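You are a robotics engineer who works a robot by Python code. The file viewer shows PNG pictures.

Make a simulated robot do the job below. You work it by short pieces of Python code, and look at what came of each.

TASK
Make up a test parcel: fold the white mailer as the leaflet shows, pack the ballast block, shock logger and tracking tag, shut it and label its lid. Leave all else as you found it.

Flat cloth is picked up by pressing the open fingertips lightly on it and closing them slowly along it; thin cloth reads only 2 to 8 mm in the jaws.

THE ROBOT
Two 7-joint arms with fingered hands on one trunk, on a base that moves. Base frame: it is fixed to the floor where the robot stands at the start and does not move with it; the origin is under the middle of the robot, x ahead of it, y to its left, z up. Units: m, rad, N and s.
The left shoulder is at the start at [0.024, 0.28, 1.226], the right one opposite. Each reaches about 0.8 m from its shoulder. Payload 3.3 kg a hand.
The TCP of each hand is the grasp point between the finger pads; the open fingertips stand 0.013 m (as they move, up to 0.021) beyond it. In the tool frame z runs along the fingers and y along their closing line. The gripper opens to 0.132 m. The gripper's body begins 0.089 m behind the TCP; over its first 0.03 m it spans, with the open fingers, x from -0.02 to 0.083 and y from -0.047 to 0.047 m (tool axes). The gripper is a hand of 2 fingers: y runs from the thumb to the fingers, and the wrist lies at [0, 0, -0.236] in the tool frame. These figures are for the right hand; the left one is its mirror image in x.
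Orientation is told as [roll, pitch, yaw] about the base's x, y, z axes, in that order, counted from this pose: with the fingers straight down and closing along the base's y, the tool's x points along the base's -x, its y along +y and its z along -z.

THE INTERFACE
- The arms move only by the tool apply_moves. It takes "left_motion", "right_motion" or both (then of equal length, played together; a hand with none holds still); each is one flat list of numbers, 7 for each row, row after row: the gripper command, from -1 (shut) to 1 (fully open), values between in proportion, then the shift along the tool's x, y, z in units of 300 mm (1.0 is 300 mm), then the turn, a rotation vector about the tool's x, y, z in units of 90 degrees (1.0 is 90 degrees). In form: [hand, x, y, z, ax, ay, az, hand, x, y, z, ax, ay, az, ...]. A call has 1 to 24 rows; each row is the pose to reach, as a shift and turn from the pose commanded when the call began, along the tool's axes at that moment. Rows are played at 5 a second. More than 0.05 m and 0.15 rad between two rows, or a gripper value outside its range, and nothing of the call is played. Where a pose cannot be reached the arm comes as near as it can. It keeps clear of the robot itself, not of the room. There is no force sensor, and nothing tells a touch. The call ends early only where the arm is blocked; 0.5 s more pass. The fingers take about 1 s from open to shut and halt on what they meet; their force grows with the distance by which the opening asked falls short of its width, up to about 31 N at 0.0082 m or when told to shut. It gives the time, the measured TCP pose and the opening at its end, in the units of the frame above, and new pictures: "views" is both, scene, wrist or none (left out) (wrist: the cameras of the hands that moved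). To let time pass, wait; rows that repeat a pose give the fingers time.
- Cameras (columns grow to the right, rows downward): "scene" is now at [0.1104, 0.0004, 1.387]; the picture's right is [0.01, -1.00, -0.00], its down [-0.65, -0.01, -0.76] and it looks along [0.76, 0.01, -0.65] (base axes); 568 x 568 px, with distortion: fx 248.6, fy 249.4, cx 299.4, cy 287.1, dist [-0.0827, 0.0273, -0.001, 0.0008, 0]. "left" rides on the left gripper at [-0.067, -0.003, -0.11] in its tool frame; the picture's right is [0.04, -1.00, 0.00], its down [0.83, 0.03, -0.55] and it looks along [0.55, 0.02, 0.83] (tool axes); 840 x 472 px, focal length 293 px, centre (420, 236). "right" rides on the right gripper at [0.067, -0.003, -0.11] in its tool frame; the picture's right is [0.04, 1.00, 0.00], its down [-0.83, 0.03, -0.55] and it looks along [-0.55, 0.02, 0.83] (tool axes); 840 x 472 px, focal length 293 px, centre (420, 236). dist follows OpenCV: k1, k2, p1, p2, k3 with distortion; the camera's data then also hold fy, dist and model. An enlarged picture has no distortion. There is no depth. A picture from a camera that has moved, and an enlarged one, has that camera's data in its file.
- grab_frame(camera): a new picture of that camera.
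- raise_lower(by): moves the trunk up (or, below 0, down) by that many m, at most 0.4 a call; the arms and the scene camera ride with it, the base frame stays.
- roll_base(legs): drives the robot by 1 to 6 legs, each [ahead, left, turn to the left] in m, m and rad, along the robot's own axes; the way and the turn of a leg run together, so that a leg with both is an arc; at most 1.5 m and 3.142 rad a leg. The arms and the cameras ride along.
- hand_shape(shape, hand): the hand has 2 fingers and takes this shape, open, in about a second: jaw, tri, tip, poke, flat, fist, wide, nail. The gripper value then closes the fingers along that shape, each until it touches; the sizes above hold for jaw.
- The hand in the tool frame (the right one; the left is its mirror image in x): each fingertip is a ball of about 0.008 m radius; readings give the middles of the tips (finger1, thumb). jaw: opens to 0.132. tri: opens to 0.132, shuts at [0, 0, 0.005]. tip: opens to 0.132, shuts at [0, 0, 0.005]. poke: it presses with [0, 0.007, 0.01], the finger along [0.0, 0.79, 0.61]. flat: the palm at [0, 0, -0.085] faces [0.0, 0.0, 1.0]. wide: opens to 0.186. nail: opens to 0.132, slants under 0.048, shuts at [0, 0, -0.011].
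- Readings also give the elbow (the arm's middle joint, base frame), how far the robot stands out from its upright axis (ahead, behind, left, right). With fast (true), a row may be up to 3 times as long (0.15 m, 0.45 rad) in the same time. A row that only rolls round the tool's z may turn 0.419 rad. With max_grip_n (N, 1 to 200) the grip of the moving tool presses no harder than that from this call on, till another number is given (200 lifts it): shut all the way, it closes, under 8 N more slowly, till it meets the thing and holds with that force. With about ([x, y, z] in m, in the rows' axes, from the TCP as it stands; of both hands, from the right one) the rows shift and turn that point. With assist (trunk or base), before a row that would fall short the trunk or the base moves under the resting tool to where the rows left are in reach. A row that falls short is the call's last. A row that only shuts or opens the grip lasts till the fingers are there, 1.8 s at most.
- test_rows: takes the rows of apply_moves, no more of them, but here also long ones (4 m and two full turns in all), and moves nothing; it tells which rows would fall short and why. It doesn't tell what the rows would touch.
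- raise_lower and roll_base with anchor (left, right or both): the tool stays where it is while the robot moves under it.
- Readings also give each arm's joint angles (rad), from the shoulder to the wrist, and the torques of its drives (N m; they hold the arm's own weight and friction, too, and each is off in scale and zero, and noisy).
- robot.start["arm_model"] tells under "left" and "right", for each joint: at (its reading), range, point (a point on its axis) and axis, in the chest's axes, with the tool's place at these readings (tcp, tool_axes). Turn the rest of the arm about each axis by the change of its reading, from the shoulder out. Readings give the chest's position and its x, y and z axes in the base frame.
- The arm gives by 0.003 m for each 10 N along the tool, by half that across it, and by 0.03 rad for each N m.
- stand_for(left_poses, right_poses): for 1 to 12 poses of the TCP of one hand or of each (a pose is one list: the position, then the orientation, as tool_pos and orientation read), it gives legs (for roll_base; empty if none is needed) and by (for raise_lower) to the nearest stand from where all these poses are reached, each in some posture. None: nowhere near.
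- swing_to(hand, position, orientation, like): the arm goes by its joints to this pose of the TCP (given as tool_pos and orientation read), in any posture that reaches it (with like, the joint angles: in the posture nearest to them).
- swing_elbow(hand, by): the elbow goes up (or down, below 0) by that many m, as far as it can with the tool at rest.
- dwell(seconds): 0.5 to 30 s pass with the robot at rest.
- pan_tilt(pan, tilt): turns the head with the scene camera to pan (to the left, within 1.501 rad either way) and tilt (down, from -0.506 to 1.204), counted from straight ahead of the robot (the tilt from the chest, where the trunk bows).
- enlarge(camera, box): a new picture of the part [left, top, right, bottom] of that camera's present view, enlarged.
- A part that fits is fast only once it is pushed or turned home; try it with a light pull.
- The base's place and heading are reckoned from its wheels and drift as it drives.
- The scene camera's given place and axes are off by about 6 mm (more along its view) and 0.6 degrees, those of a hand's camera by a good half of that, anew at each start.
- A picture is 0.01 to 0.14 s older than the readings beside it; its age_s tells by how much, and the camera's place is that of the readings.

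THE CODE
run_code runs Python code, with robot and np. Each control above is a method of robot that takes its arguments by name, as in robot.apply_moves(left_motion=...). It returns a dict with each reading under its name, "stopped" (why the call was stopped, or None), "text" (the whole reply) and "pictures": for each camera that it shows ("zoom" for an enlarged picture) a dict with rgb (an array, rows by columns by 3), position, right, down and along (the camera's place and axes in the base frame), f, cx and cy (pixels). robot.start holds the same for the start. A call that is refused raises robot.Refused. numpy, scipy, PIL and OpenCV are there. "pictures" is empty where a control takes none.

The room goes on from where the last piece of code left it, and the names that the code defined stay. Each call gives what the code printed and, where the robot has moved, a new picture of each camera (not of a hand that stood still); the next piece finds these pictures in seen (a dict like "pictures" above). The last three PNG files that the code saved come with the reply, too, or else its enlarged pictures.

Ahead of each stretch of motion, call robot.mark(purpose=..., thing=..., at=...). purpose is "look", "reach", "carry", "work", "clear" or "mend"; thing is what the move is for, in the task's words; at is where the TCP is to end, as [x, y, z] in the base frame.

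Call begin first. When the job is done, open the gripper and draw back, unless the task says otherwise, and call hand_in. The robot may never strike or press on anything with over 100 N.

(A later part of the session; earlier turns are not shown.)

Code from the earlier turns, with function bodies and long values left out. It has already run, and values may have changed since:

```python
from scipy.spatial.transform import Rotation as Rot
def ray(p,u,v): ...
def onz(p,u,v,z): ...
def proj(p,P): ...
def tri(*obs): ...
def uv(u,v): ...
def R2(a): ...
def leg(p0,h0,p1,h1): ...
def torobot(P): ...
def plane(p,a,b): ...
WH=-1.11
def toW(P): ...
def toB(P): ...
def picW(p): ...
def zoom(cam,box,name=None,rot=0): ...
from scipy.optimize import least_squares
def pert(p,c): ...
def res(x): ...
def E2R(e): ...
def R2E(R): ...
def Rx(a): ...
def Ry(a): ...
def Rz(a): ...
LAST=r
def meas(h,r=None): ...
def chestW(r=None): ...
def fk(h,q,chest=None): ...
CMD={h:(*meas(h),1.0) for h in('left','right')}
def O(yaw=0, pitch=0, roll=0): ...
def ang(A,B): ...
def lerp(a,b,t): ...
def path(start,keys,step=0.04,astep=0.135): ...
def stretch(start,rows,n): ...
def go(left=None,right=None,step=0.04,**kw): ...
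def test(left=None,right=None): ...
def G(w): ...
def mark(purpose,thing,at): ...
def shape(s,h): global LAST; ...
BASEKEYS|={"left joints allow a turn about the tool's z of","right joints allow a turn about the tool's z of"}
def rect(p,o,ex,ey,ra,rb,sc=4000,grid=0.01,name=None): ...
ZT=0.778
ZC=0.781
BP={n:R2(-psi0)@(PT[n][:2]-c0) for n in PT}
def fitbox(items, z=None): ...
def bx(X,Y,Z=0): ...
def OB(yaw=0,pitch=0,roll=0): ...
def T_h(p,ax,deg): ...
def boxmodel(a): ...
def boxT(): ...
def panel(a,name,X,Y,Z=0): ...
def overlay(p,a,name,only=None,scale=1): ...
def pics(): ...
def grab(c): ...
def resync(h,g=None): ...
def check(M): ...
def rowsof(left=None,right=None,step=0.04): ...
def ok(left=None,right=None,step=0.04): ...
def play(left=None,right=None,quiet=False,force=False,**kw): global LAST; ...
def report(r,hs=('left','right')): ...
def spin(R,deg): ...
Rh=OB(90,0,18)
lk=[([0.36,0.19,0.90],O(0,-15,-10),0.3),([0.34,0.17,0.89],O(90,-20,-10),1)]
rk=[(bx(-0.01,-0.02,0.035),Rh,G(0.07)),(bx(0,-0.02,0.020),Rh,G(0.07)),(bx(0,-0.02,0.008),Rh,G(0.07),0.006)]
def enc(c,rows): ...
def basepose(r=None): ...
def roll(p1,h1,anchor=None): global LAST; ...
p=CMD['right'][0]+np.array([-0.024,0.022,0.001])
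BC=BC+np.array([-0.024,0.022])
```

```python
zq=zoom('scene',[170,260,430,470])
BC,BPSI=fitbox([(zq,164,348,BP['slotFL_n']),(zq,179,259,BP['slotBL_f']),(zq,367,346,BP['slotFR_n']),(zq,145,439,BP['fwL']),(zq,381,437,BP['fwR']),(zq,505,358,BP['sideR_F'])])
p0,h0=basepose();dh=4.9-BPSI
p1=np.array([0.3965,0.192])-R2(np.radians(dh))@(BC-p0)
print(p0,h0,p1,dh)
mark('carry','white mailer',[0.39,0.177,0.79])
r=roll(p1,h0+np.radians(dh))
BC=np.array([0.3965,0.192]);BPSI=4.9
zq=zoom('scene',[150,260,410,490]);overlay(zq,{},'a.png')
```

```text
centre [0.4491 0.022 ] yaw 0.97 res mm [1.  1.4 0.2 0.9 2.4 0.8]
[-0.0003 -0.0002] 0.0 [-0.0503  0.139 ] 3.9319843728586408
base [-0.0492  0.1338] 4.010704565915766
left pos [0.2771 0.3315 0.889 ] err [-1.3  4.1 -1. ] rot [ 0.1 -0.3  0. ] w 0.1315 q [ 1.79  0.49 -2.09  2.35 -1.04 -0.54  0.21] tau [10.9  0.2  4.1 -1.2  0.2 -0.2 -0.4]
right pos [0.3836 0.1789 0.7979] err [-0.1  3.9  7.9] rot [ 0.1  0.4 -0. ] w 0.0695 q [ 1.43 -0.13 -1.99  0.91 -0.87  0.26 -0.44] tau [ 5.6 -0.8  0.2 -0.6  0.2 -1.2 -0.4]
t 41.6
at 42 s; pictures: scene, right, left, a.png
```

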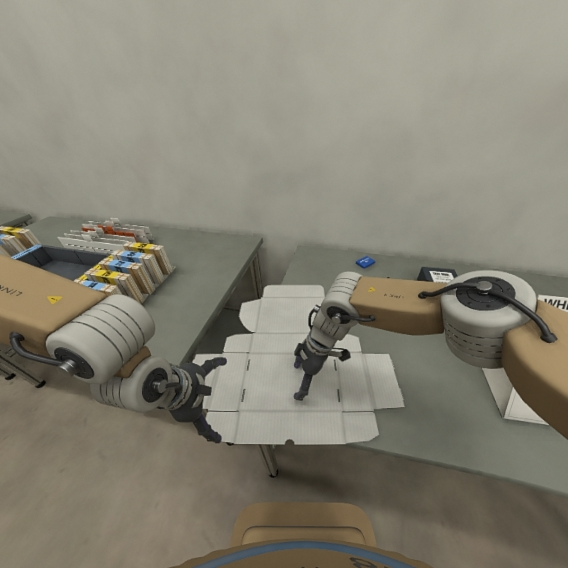

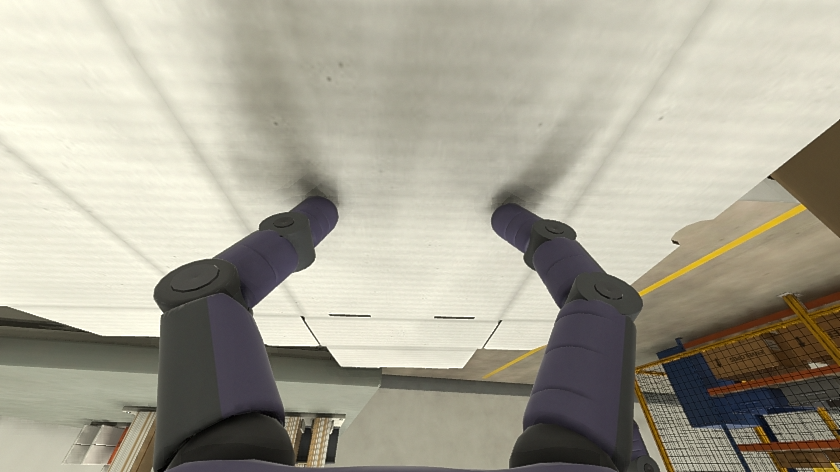

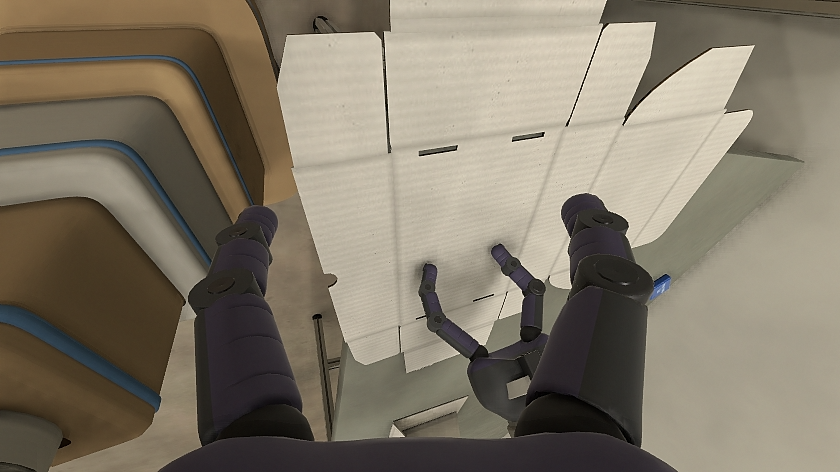

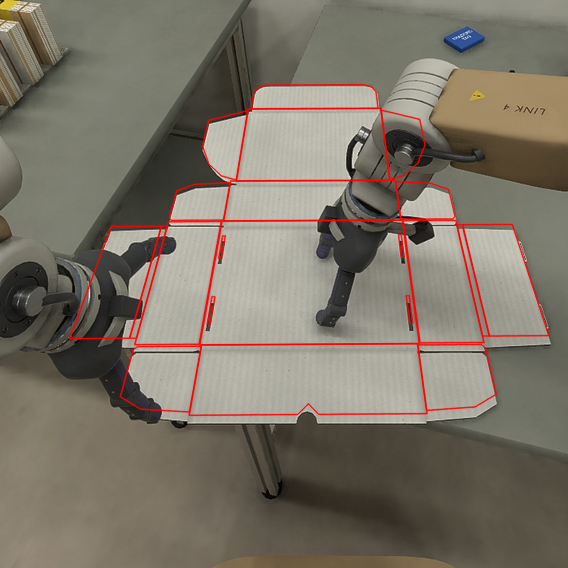

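```python
S=pics()
BC,BPSI=fitbox([(zq,209,330,BP['slotFL_n']),(zq,223,237,BP['slotBL_f']),(zq,411,331,BP['slotFR_n']),(zq,189,422,BP['fwL']),(zq,427,421,BP['fwR']),(zq,551,345,BP['sideR_F'])])
ll=S['left']
fitbox([(ll,419,154,BP['slotFL_n']),(ll,457,148,BP['slotFL_f']),(ll,512,140,BP['slotBL_n']),(ll,544,135,BP['slotBL_f']),(ll,292,168,BP['fwL']),(ll,473,299,BP['slotBR_n']),(ll,752,45,BP['dustR2']*[1,-1])])
def tobox(P): return np.r_[R2(-np.radians(BPSI))@(np.array(P)[:2]-BC),P[2]-ZC]
print('front edge',[tobox(onz(zq,u,v,ZT)) for u,v in[(430,422),(567,450)]],tobox(onz(S['scene'],567,480,ZT)),[tobox(onz(ll,u,v,ZT)) for u,v in[(343,345),(333,435)]])
print('left edge',[tobox(onz(zq,u,v,ZT)) for u,v in[(325,4),(295,85)]],[tobox(onz(ll,u,v,ZT)) for u,v in[(729,153),(802,160)]])
print('old corner',tobox([0.285,0.342,ZT]))
print('next',[tobox(onz(S['scene'],u,v,0.797)) for u,v in[(262,235),(180,362)]])
```

```text
centre [0.3893 0.1904] yaw 4.27 res mm [2.3 3.9 2.1 2.2 1.2 1. ]
centre [0.3857 0.1929] yaw 4.05 res mm [1.1 0.8 1.2 1.6 2.3 3.6 5.2]
front edge [array([-0.1545, -0.1281, -0.003 ]), array([-0.1784, -0.2621, -0.003 ])] [-0.2244 -0.5656 -0.003 ] [array([-0.1625, -0.1302, -0.003 ]), array([-0.2343, -0.4529, -0.003 ])]
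left edge [array([ 0.6774, -0.0113, -0.003 ]), array([ 0.3902,  0.0416, -0.003 ])] [array([ 0.401 ,  0.0464, -0.003 ]), array([ 0.6575, -0.0088, -0.003 ])]
old corner [-0.0927  0.159  -0.003 ]
next [array([0.7378, 0.1637, 0.016 ]), array([0.0356, 0.3074, 0.016 ])]
at 42 s; pictures: none, as the robot has not moved
```

```python
BC=np.array([0.3875,0.1915]);BPSI=4.15
def tipkey(P,R,w,which=1,nail=True,st=None):
    t=np.array([0,which*(w/2+0.008),-0.011 if nail else 0.005])
    k=(np.array(P)-R@t,R,G(w));return k if st is None else k+(st,)
def hookO(az,tau,lean): return Rz(BPSI+az)@O(90,-tau,lean)
def frontkeys(Y=0.075,az=-15,lean=-12,tmax=120,w=0.048):
    ks=[tipkey(bx(-0.180,Y,0.02),hookO(az,33,lean),w),tipkey(bx(-0.175,Y,-0.0165),hookO(az,33,lean),w,st=0.02),tipkey(bx(-0.142,Y,-0.0155),hookO(az,33,lean),w,st=0.017)]
    arc=[]
    for th in list(range(10,tmax,12))+[tmax]:
        t=np.radians(th);rho=0.056;off=0.0105
        X=-0.0845-rho*np.cos(t)-off*np.sin(t);Z=-0.0015+rho*np.sin(t)-off*np.cos(t)
        arc.append(tipkey(bx(X,Y,Z),hookO(az,np.interp(th,[0,30,120],[33,33,0]),lean),w))
    return ks,arc
for az,lean in[(0,0),(0,-12),(-15,-12),(-25,-15),(-30,-25)]:
    ks,arc=frontkeys(az=az,lean=lean);print(az,lean,ok(ks+arc))
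```

```text
TEST 18 rows: ["left hand would fall short: row 3, 4, 5 (row 3: the arm would meet the robot's body; short by 0.017 m and 0.035 rad; another posture of the arm reaches the last pose; with assist the robot looks for a place from which the rows are in reach)"]
0 0 False
TEST 18 rows: ["left hand would fall short: row 3 (row 3: the arm would meet the robot's body; short by 0.007 m and 0.017 rad; another posture of the arm reaches the last pose; with assist the robot looks for a place from which the rows are in reach)"]
0 -12 False
-15 -12 True
-25 -15 True
-30 -25 True
at 42 s; pictures: scene
```

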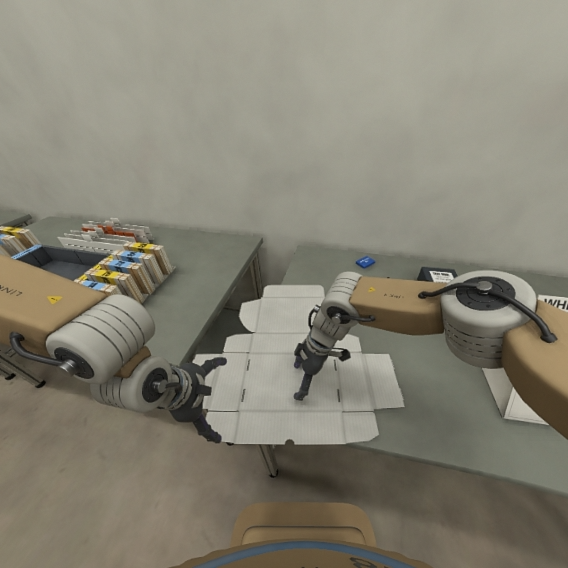

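```python
ks,arc=frontkeys(az=-20,lean=-14)
Rh=OB(90,0,18)
p=tobox(CMD['right'][0])
rk=[(bx(p[0],p[1],0.022),Rh,G(0.07)),(bx(0.015,-0.015,0.022),Rh,-1,0.006),(bx(0.015,-0.015,0.0045),Rh,-1,0.009)]
assert ok(ks,rk)
mark('reach','white mailer, front wall',ks[-1][0])
shape('nail','left')
r=go(ks,rk)
```

```text
left pos [0.2716 0.2545 0.7722] err [-1.   5.5 -1.3] rot [0.3 0.1 0.1] w 0.05 q [ 1.16  0.56 -2.09  2.06 -0.21 -0.93 -1.04] tau [10.   1.3  4.2  1.6  0.7 -0.1 -0.3]
right pos [0.4079 0.1822 0.7979] err [ 4.3  4.6 12.4] rot [0.1 0.2 0.1] w 0.0051 q [ 1.42 -0.22 -2.06  0.69 -0.86  0.39 -0.49] tau [ 7.4 -2.7  1.5  0.8 -0.6  0.5 -0.3]
t 44.6
at 45 s; pictures: scene, right, left
```

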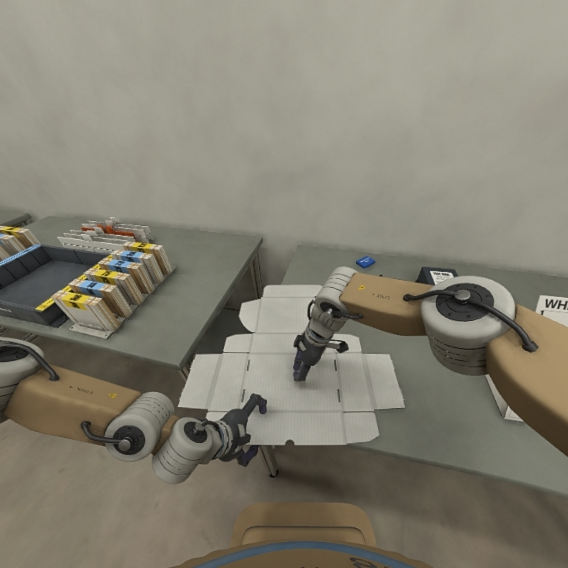

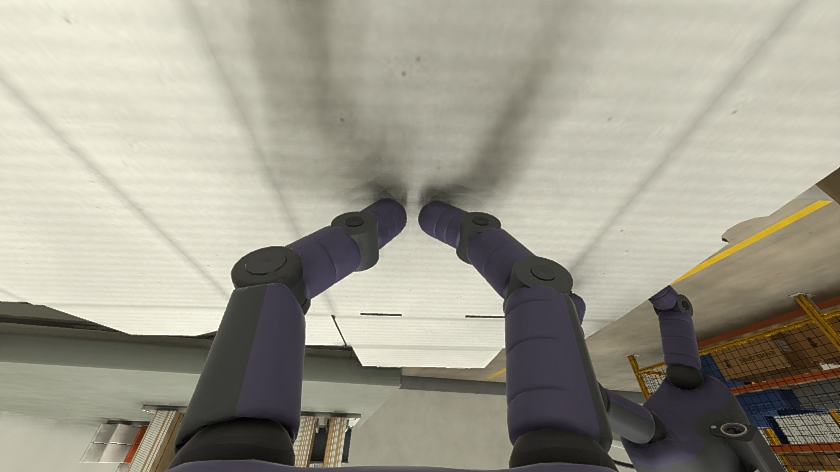

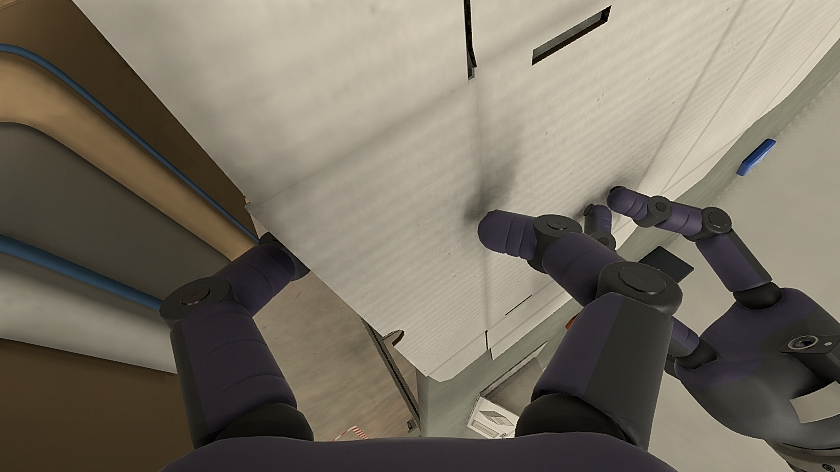

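```python
def bias(h,d): CMD[h]=(CMD[h][0]+np.array(d)/1000,CMD[h][1],CMD[h][2])
bias('left',[-0.5,4.5,-0.5]);bias('right',[0,4,0])
mark('work','white mailer, front wall',arc[-1][0])
r=go(left=arc)
zq=zoom('scene',[150,260,410,490]);overlay(zq,dict(F=120),'a.png')
```

```text
left pos [0.346  0.2498 0.8239] err [-0.7 -0.4  1.3] rot [ 0.3 -0.1  0.3] w 0.0465 q [ 1.5   0.2  -1.88  1.35 -1.06  0.14 -0.74] tau [14.6  0.2  5.  -2.6  0.9 -0.5 -0.4]
right pos [0.4075 0.1826 0.7973] err [ 4.   1.  11.8] rot [0.1 0.3 0.1] w 0.0 q [ 1.42 -0.22 -2.06  0.69 -0.86  0.39 -0.49] tau [ 8.8 -2.5  1.7  0.2 -0.4  0.2 -0.3]
t 47.4
at 48 s; pictures: scene, right, left, a.png
```

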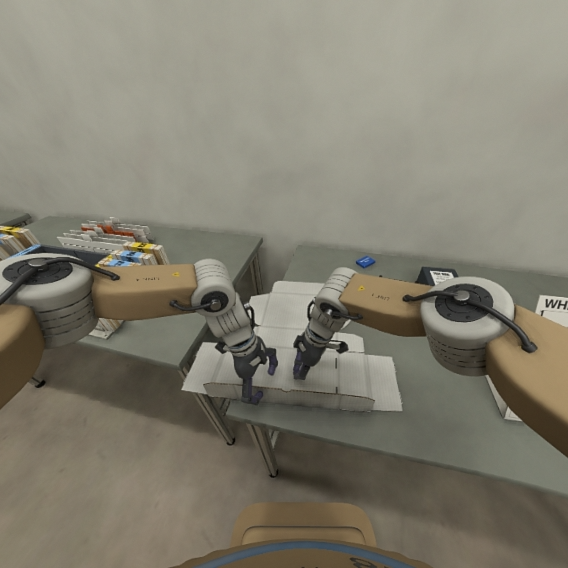

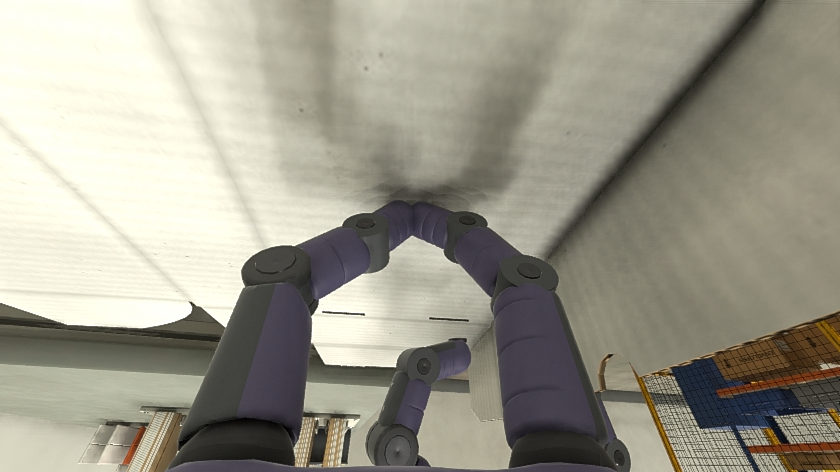

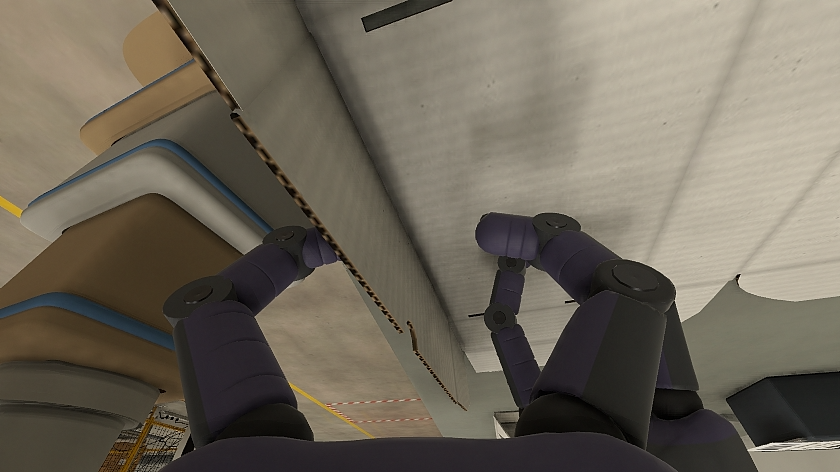

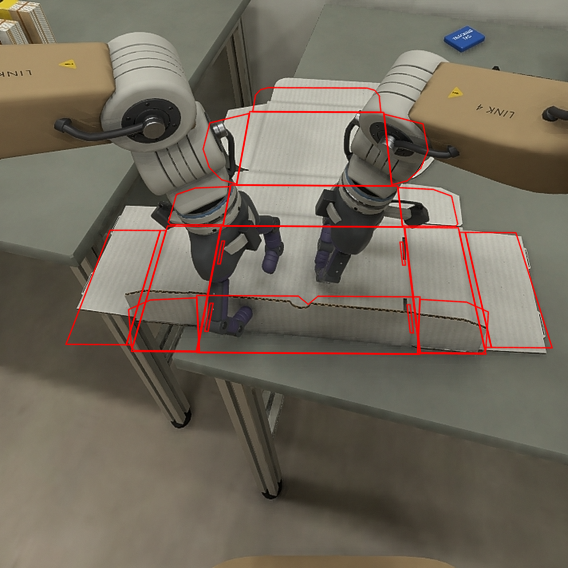

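```python
ANG={}
def fit(obs,free=(),pose=True,show=True):
    global BC,BPSI
    keep=(BC.copy(),BPSI)
    def f(x):
        global BC,BPSI
        if pose: BC=x[:2];BPSI=x[2]
        a=dict(ANG);a.update(zip(free,x[3:]));M=boxmodel(a);T=boxT();out=[]
        for p,u,v,n,X,Y,*Z in obs:
            P=(T@M[n][0]@np.array([X,Y,Z[0] if Z else 0,1]))[:3];o,d=ray(p,u,v);e=P-o;out+=list((e-d*(e@d))*1000)
        out+=list((x[:3]-np.r_[keep[0],keep[1]])*1e-3)
        return np.array(out)
    s=least_squares(f,np.r_[BC,BPSI,[ANG.get(k,0) for k in free]],x_scale=[.01,.01,1]+[5]*len(free));f(s.x)
    ANG.update(zip(free,s.x[3:]))
    if show: print('BC',BC,'yaw',round(BPSI,2),{k:round(ANG[k],1) for k in free},'res',np.linalg.norm(s.fun[:-3].reshape(-1,3),axis=1).round(1))
S=pics();ll=S['left'];rr=S['right']
ANG['F']=110
fit([(zq,546,352,'Ir',-.0764,-.279),(zq,77,307,'Il',-.0764,.279),(zq,124,207,'Il',.0764,.279),(zq,524,234,'Ir',.0764,-.279),
 (ll,364,26,'base',-.0604,.1203),(ll,237,111,'F',-.156,.1245),(ll,403,332,'F',-.156,.011),(ll,470,316,'base',-.0604,-.1203),
 (rr,468,319,'base',-.0604,.1203),(rr,323,313,'base',.0604,.1203),(rr,613,355,'F',-.156,-.011)],['F'])
overlay(zq,ANG,'a.png');overlay(ll,ANG,'b.png');overlay(rr,ANG,'c.png')
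print(tobox(meas('left')[0]),tobox(meas('right')[0]),LAST['left_fingertips'])
```

```text
BC [0.406  0.1946] yaw -0.93 {'F': np.float64(93.8)} res [1.4 3.7 4.2 6.6 2.8 3.6 5.  3.1 4.1 2.2 9.6]
[-0.0609  0.0543  0.0429] [ 0.0018 -0.0119  0.0163] [[-0.0002, 0.0282, -0.0121], [0.0005, -0.0318, -0.0109]]
at 48 s; pictures: a.png, b.png, c.png
```

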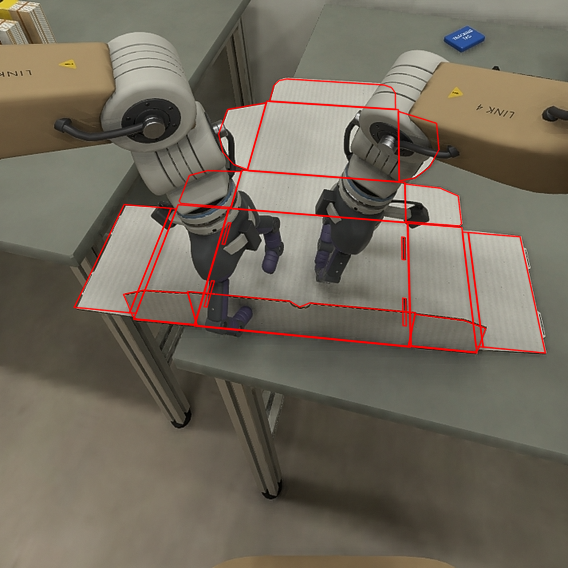

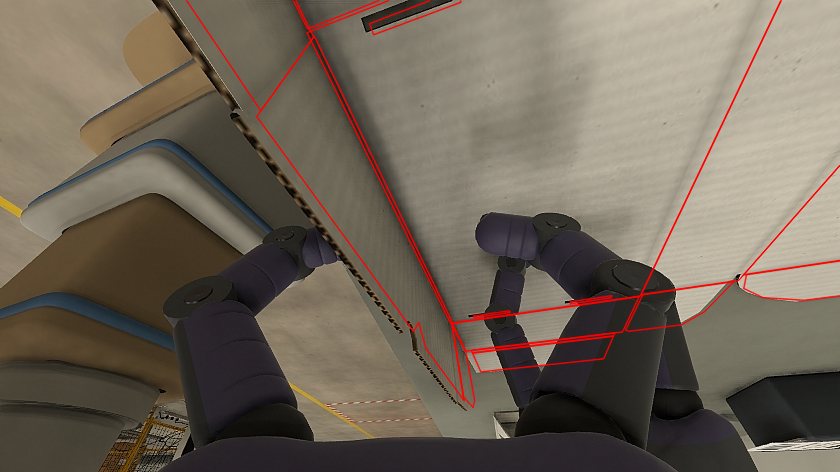

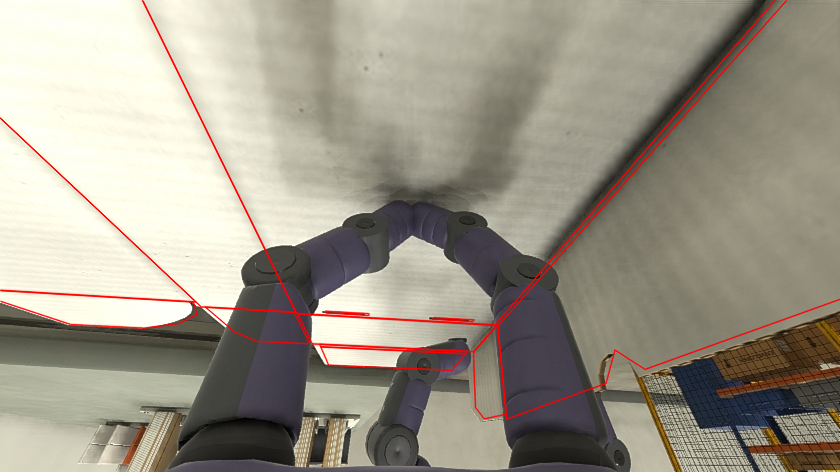

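```python
print(LAST['right_fingertips'])
p,R,g=CMD['left'];print(tobox(p+R@np.array([0,0.032,-0.011])))
k=[tipkey(bx(-0.128,0.065,0.045),hookO(-15,10,-14),0.048,st=0.012),tipkey(bx(-0.150,0.068,0.045),hookO(-15,15,-14),0.048,st=0.012)]
mark('clear','white mailer, front wall',k[-1][0])
r=go(left=k)
zq=zoom('scene',[150,260,410,490]);overlay(zq,dict(F=70),'a.png')
```

```text
[[-0.0005, 0.004, 0.0034], [0.0005, -0.0053, 0.0027]]
[-0.0904  0.0655  0.0522]
left pos [0.2886 0.256  0.8232] err [-0.8  0.8 -0.5] rot [ 0.3 -0.   0.2] w 0.0482 q [ 1.43  0.45 -1.87  1.96 -0.94 -0.41 -0.5 ] tau [11.5  0.2  5.2 -0.6  0.6  0.  -0.4]
right pos [0.4076 0.1827 0.7973] err [ 4.   1.1 11.8] rot [0.2 0.3 0. ] w 0.0 q [ 1.42 -0.22 -2.06  0.69 -0.86  0.39 -0.49] tau [ 8.6 -2.7  1.6 -0.1 -0.2  0.2 -0.3]
t 49.2
at 49 s; pictures: scene, left, a.png
```

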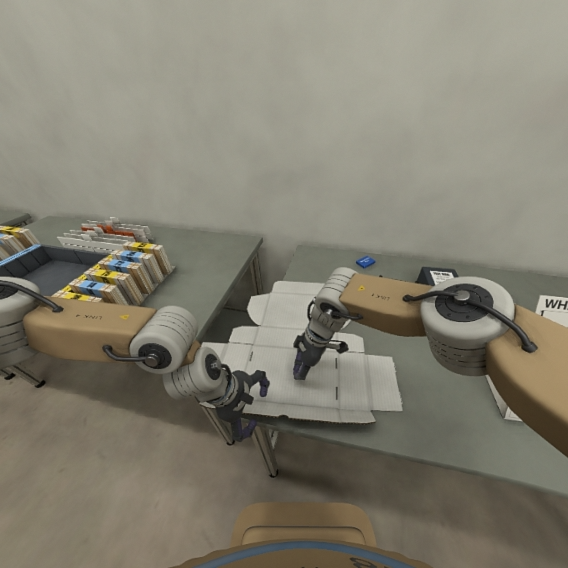

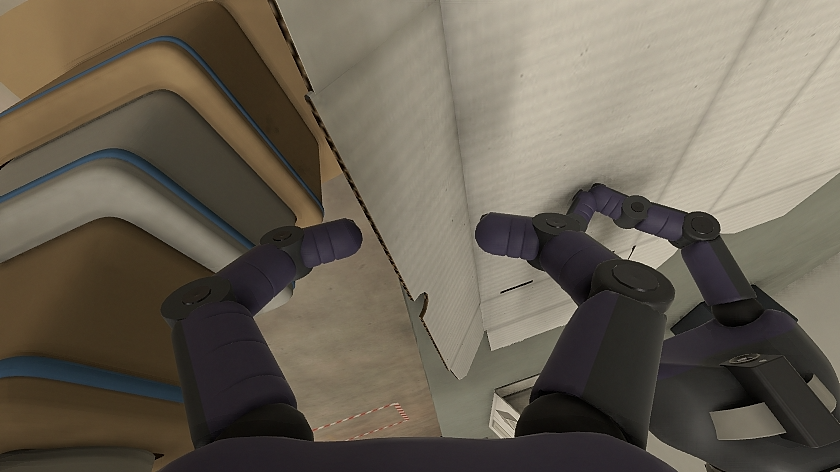

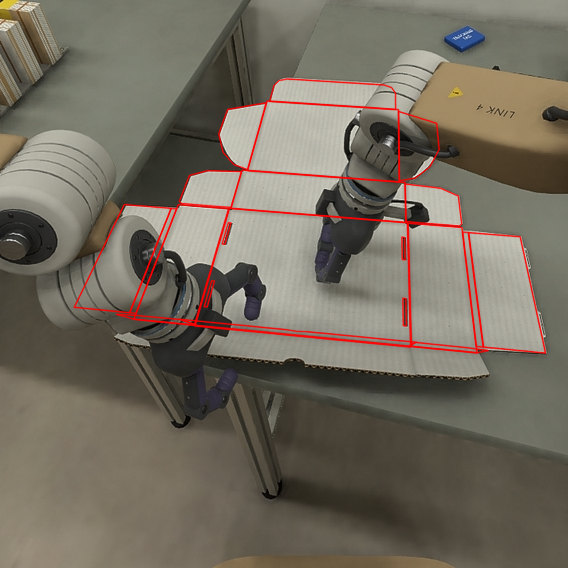

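```python
S=pics();ll=S['left'];rr=grab('right')
fit([(zq,304,361,'F',-.156,-.011),(zq,424,373,'F',-.156,-.1245),(ll,312,92,'F',-.156,.1245),(ll,415,300,'F',-.156,.011)],['F'],pose=False)
overlay(zq,ANG,'a.png');overlay(ll,ANG,'b.png');overlay(rr,ANG,'c.png')
```

```text
BC [0.406  0.1946] yaw -0.93 {'F': np.float64(46.0)} res [1.8 9.4 3.4 3.4]
at 49 s; pictures: a.png, b.png, c.png
```

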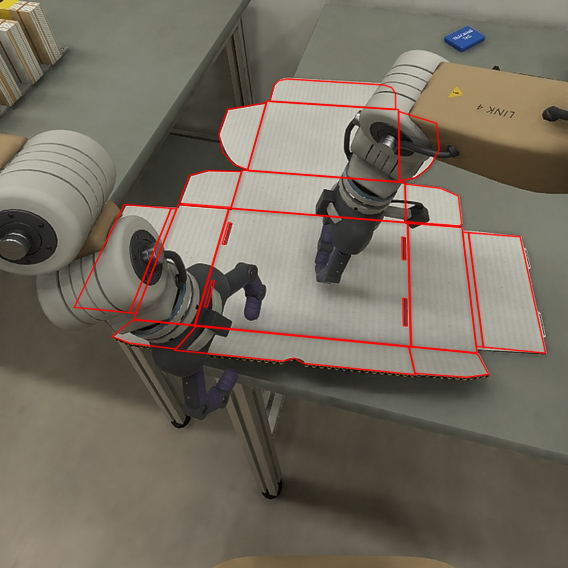

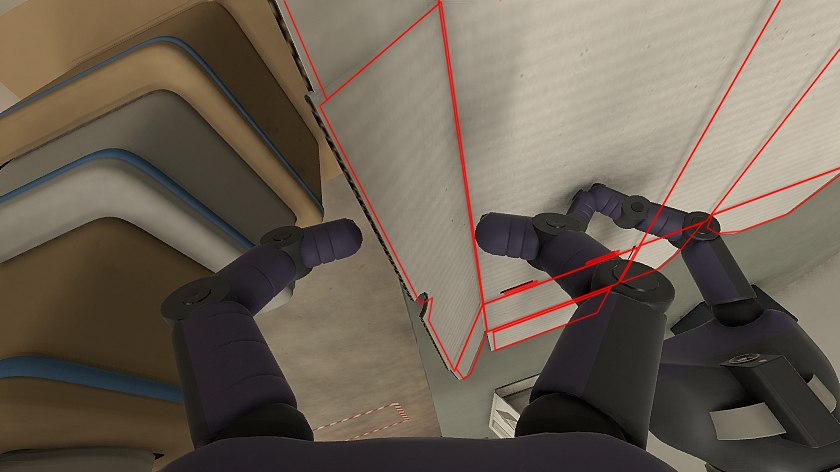

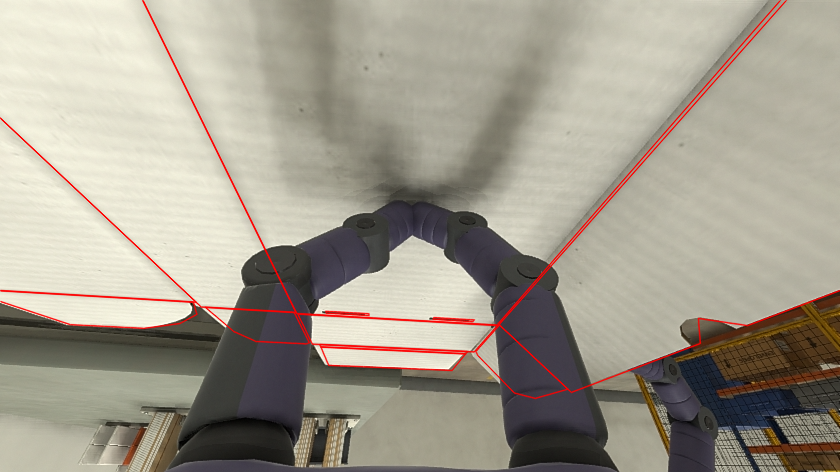

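```python
def toolcam(h):
    s=1 if h=='right' else -1
    return dict(position=np.array([s*0.0667,-0.003,-0.11]),right=np.array([0.04,s*0.9992,0]),down=np.array([-s*0.834,0.033,-0.55]),along=np.array([-s*0.55,0.022,0.835]),f=293.4,cx=420,cy=236)
def onx(h,u,v,x):
    o,d=ray(toolcam(h),u,v);return (o+d*(x-o[0])/d[0])[1:]
for n,h,pts in[('open','right',[(198,277),(612,292),(216,220),(597,233)]),('w70','right',[(183,281),(606,286),(275,221),(551,226)]),('w43','left',[(246,278),(597,264),(310,223),(516,219)]),
   ('shut','right',[(270,260),(530,270),(361,221),(468,219)]),('nail44','right',[(179,281),(631,300),(269,223),(545,236)]),('nail26','right',[(197,273),(612,287),(294,223),(521,233)])]:
    s=1 if h=='right' else -1
    print(n,[onx(h,u,v,s*(0.012 if i<2 else 0.011)) for i,(u,v) in enumerate(pts)])
print(onx('right',241,212,0),onx('right',574,223,0))
print(onx('right',235,455,0),onx('right',565,460,0))
```

```text
open [array([-0.0603, -0.0505]), array([ 0.0516, -0.0515]), array([-0.0736, -0.0195]), array([ 0.0642, -0.0195])]
w70 [array([-0.0631, -0.0522]), array([ 0.0512, -0.0492]), array([-0.053 , -0.0188]), array([ 0.0486, -0.0156])]
w43 [array([ 0.0495, -0.0459]), array([-0.0513, -0.0445]), array([ 0.0412, -0.0139]), array([-0.0362, -0.0162])]
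shut [array([-0.0446, -0.0423]), array([ 0.0317, -0.0432]), array([-0.0225, -0.0167]), array([ 0.0176, -0.0125])]
nail44 [array([-0.0641, -0.0522]), array([ 0.0552, -0.0544]), array([-0.0545, -0.0203]), array([ 0.0438, -0.0227])]
nail26 [array([-0.0615, -0.0489]), array([ 0.0527, -0.0495]), array([-0.0459, -0.0197]), array([ 0.0356, -0.0213])]
[-0.0808  0.006 ] [0.0709 0.0065]
[-0.0355 -0.0864] [ 0.0279 -0.0863]
at 49 s; pictures: none, as the robot has not moved
```

```python
resync('right',-1)
Rh=CMD['right'][1];Rh=OB(94,0,18)
rk=[(bx(0.006,-0.016,0.024),Rh,-1),(bx(0.024,-0.038,0.024),Rh,-1),(bx(0.024,-0.04,0.0065),Rh,-1,0.009)]
def fball(th,Y,rho=0.056,off=0.0105):
    t=np.radians(th);return bx(-0.0845-rho*np.cos(t)-off*np.sin(t),Y,-0.0015+rho*np.sin(t)-off*np.cos(t))
lk=[tipkey(fball(38,0.04,0.080),hookO(-15,22,-14),0.048),tipkey(fball(38,0.04,0.058),hookO(-15,25,-14),0.048)]
arc=[tipkey(fball(th,0.04,0.058),hookO(-12,np.interp(th,[38,130],[25,3]),-14),0.048) for th in (50,62,74,86,98,110,122,133)]
assert ok(lk+arc,rk)
mark('work','white mailer, front wall',arc[-1][0])
go(lk,rk)
r=go(left=arc)
zq=zoom('scene',[150,260,410,490]);overlay(zq,dict(F=133),'a.png');overlay(grab('right'),dict(F=133),'b.png')
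```

```text
left pos [0.3029 0.228  0.8104] err [ 0.3 -0.4  0. ] rot [-0.  -0.3  0. ] w 0.0487 q [ 1.33  0.41 -1.91  1.96 -0.76 -0.67 -0.58] tau [11.4  0.1  5.   0.   0.6 -0.1 -0.3]
right pos [0.4266 0.1554 0.7962] err [-2.7  1.2  8.7] rot [ 0.5 -0.1  0.2] w 0.0006 q [ 1.41 -0.15 -2.06  0.7  -0.83  0.38 -0.52] tau [ 2.   1.4 -2.8 -0.7 -1.3 -2.1 -0.3]
t 50.7  
left pos [0.3823 0.227  0.8195] err [-2.9  1.  -0.5] rot [-0.   0.1  0.4] w 0.0493 q [ 1.47  0.09 -1.86  1.13 -1.04  0.16 -0.78] tau [15.8  1.1  5.1 -2.9  1.3 -0.8 -0.4]
right pos [0.4269 0.1555 0.7962] err [-2.4  1.3  8.7] rot [ 0.5 -0.1  0.2] w 0.0009 q [ 1.41 -0.15 -2.06  0.7  -0.83  0.38 -0.52] tau [ 2.   1.6 -2.8 -0.7 -1.5 -2.  -0.4]
t 52.8
at 53 s; pictures: scene, right, left, a.png, b.png
```

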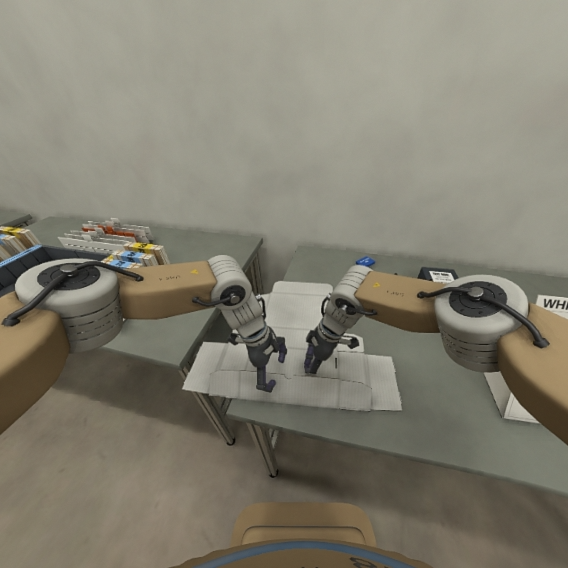

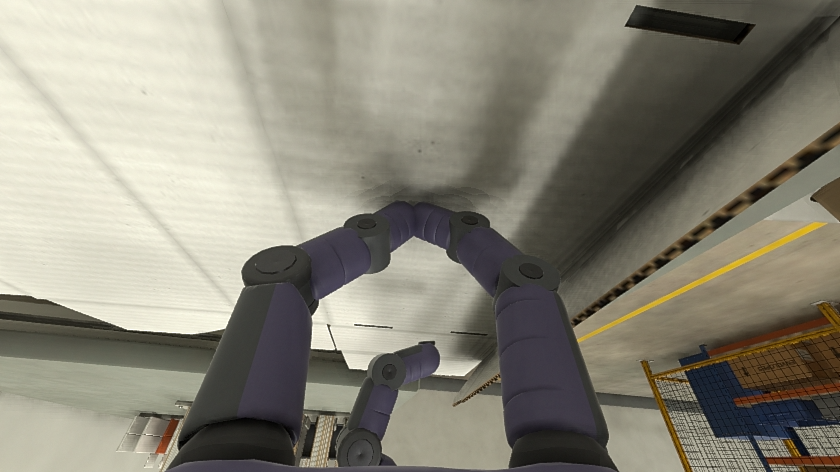

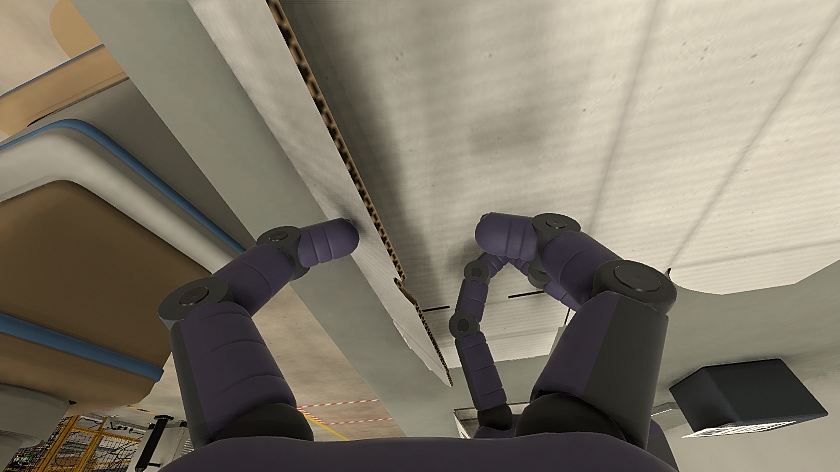

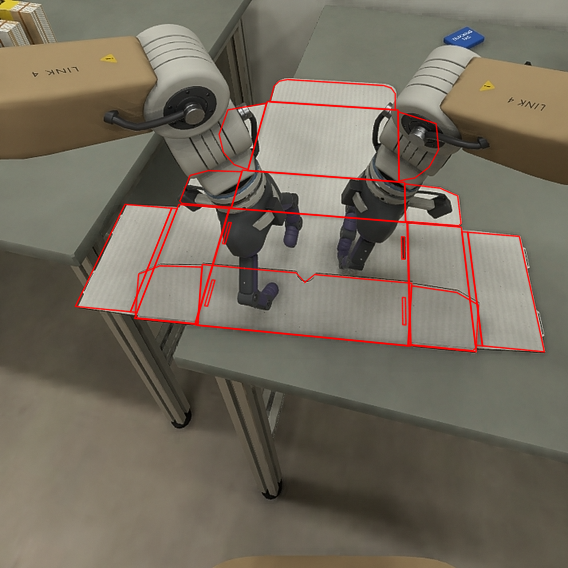

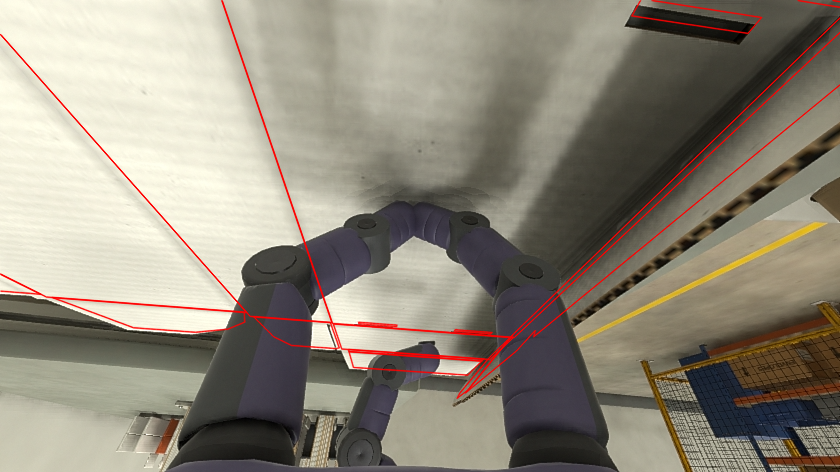

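```python
lk=[tipkey(fball(105,0.04,0.058),hookO(-12,5,-14),0.048,st=0.02),tipkey(fball(70,0.045,0.062),hookO(-12,8,-14),0.048,st=0.02),tipkey(bx(-0.12,0.09,0.105),hookO(-20,8,-14),0.048)]
mark('clear','white mailer, front wall',lk[-1][0])
r=go(left=lk)
zq=zoom('scene',[150,260,410,490]);overlay(zq,dict(F=85),'a.png');overlay(grab('right'),dict(F=85),'b.png');overlay(grab('left'),dict(F=85),'c.png')
```

```text
left pos [0.3152 0.2721 0.8807] err [-2.7 -1.1  0.9] rot [ 0.1  0.  -0.1] w 0.0485 q [ 1.6   0.44 -1.79  1.82 -1.09 -0.02 -0.63] tau [13.   0.1  5.2 -1.6  0.5  0.1 -0.4]
right pos [0.4269 0.1555 0.7962] err [-2.4  1.3  8.7] rot [ 0.5 -0.1  0.2] w 0.0009 q [ 1.42 -0.14 -2.05  0.71 -0.84  0.37 -0.52] tau [ 2.   1.3 -2.7 -0.8 -1.2 -2.  -0.4]
t 54.8
at 55 s; pictures: scene, left, a.png, b.png, c.png
```

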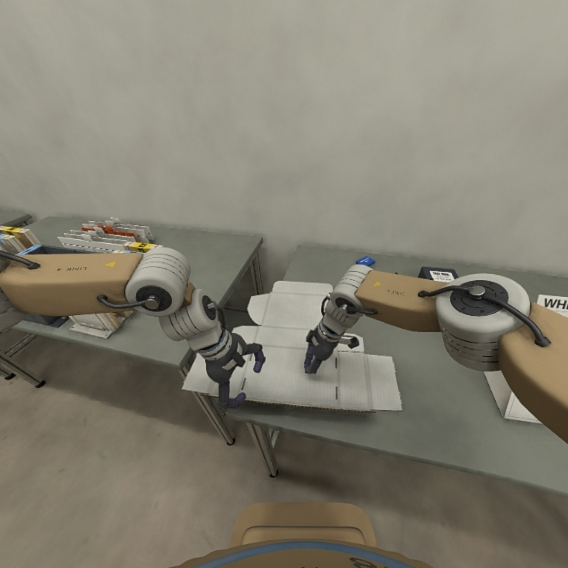

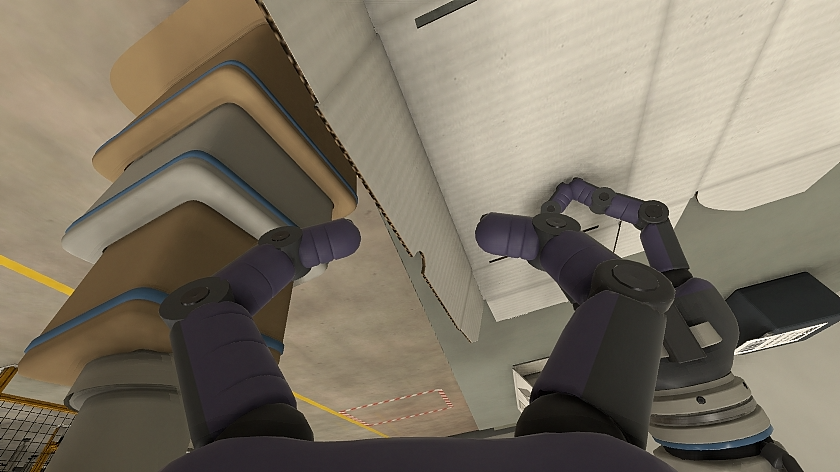

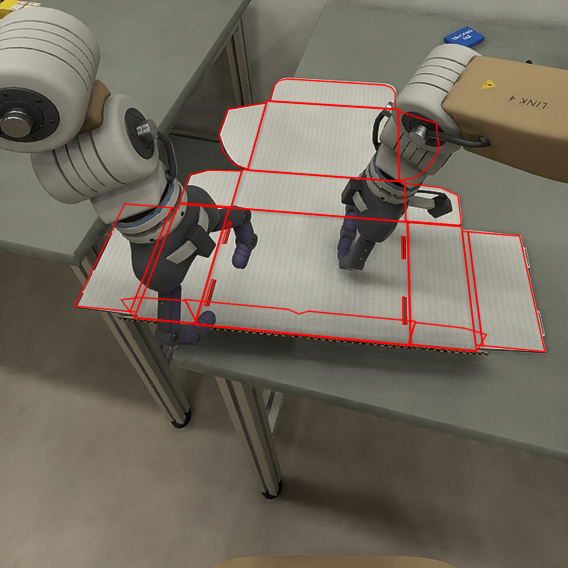

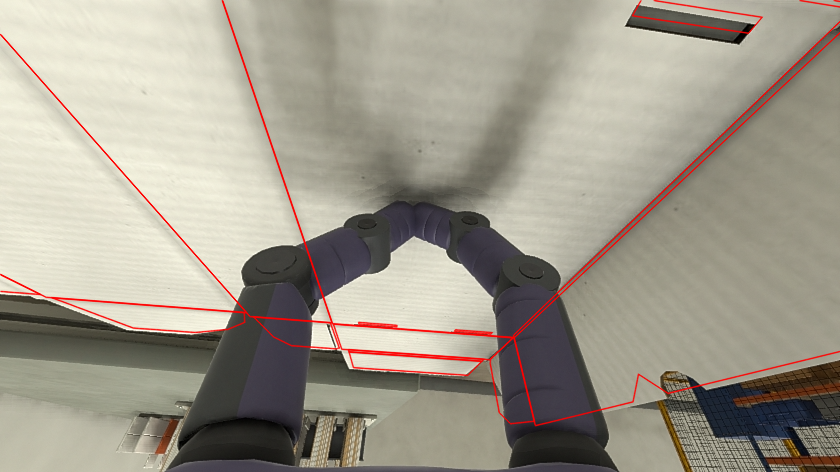

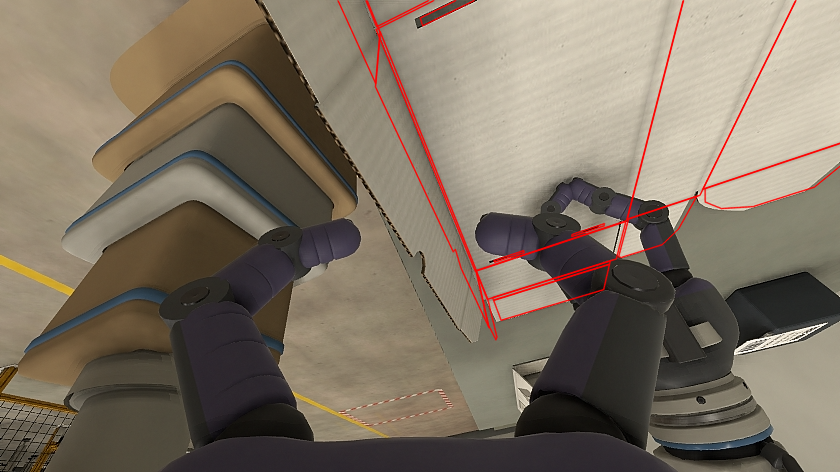

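```python
ll=grab('left');rr=grab('right')
fit([(ll,319,101,'F',-.156,.1245),(ll,412,256,'F',-.156,.011),(ll,459,328,'F',-.156,-.1245),(rr,663,395,'F',-.156,.011),(zq,488,353,'eFr',-.138,-.2017)],['F'],pose=False)
overlay(zq,ANG,'a.png');overlay(ll,ANG,'b.png')
```

```text
BC [0.406  0.1946] yaw -0.93 {'F': np.float64(63.9)} res [1.9 2.8 3.8 6.1 1.6]
at 55 s; pictures: a.png, b.png
```

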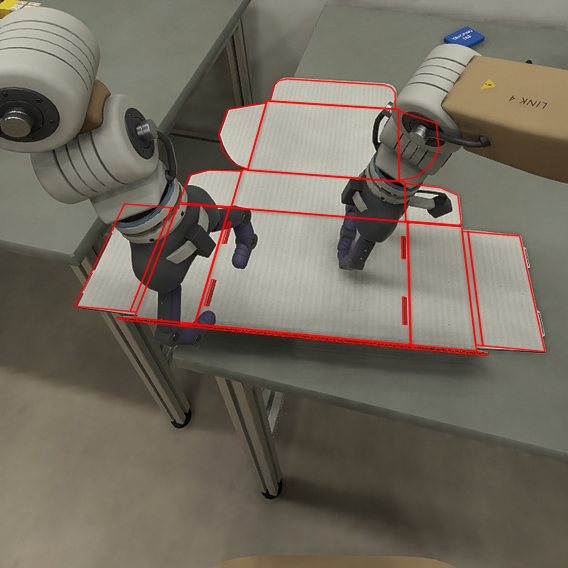

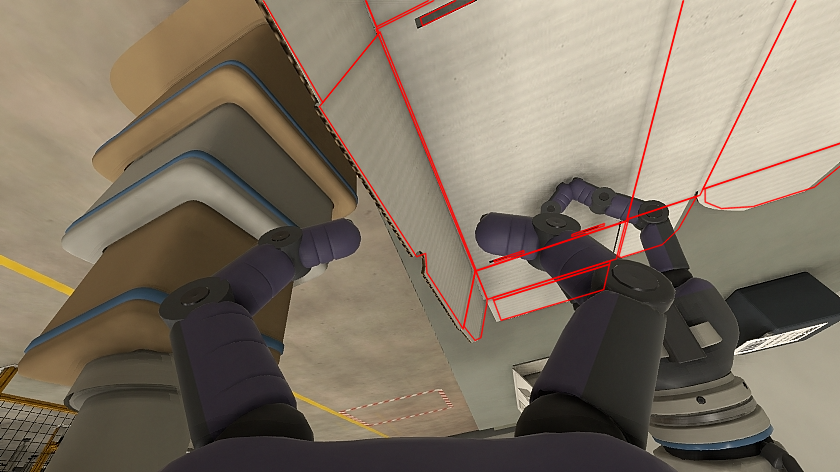

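```python
Hk=lambda tau: hookO(-12,tau,-14)
lk=[tipkey(fball(68,0.055,0.085,0.022),Hk(10),0.048),tipkey(fball(66,0.04,0.058,0.016),Hk(10),0.048)]
lk+=[tipkey(fball(th,0.04,0.058),Hk(8),0.048) for th in (85,100,115,130,142,153)]
mark('work','white mailer, front wall',lk[-1][0])
r=go(left=lk)
ll=grab('left');overlay(ll,dict(F=150),'a.png');overlay(grab('right'),dict(F=150),'b.png')
```

```text
left pos [0.3957 0.2245 0.8151] err [-5.4 -1.8  6.2] rot [0.3 0.6 0.1] w 0.049 q [ 1.45  0.11 -1.86  1.15 -0.98  0.08 -0.78] tau [14.6  1.5  2.6 -5.4  2.1 -3.  -0.5]
right pos [0.4291 0.1548 0.796 ] err [-0.2  0.6  8.5] rot [ 0.6 -0.4  0.1] w 0.0009 q [ 1.42 -0.15 -2.06  0.7  -0.83  0.38 -0.53] tau [ 0.8  0.4 -2.2  1.1 -2.3 -0.8 -0.3]
t 57.1
at 57 s; pictures: scene, left, a.png, b.png
```

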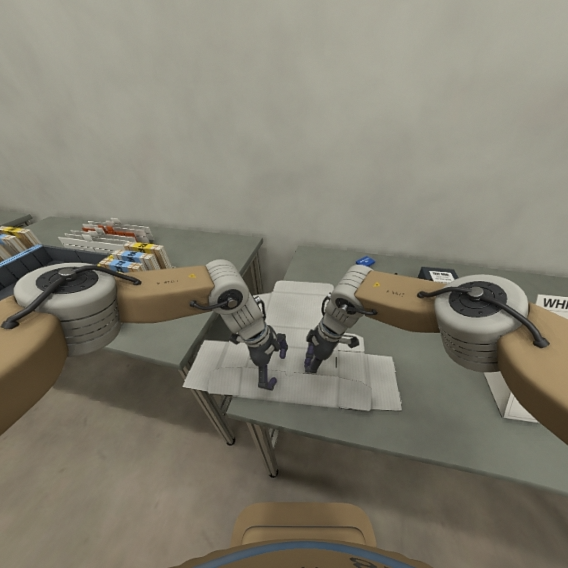

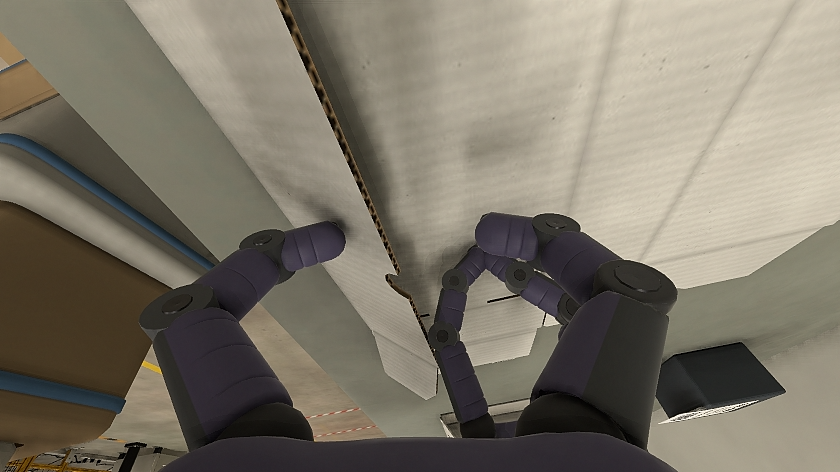

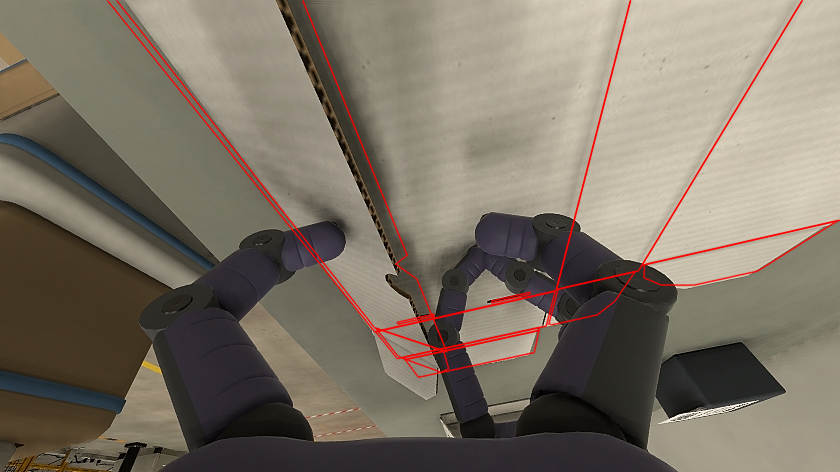

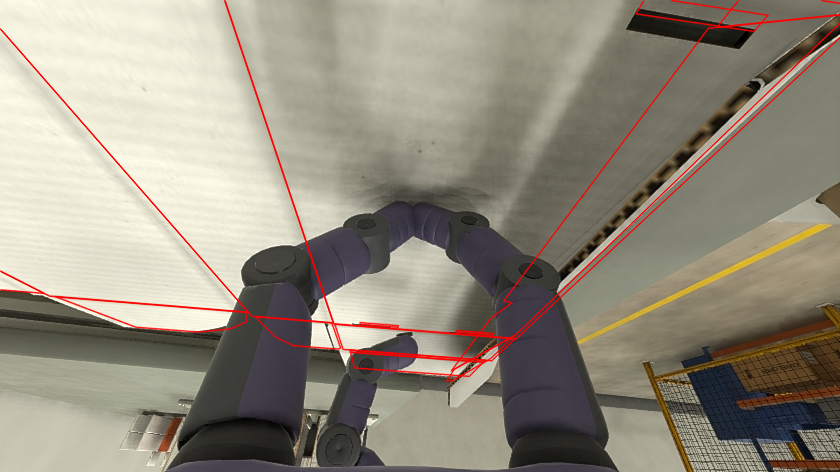

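```python
rr=grab('right')
fit([(ll,396,272,'F',-.156,.011),(ll,437,395,'eFr',-.138,-.2017),(rr,452,406,'eFl',-.138,.2017),(rr,757,80,'F',-.156,-.1245)],['F'],pose=False)
zoom('left',[370,260,530,420],'a.png');zoom('scene',[280,340,345,405],'b.png');zoom('right',[480,200,640,340],'c.png')
```

```text
BC [0.406  0.1946] yaw -0.93 {'F': np.float64(136.5)} res [ 5.7 10.3 15.3  6.1]
at 57 s; pictures: a.png, b.png, c.png
```

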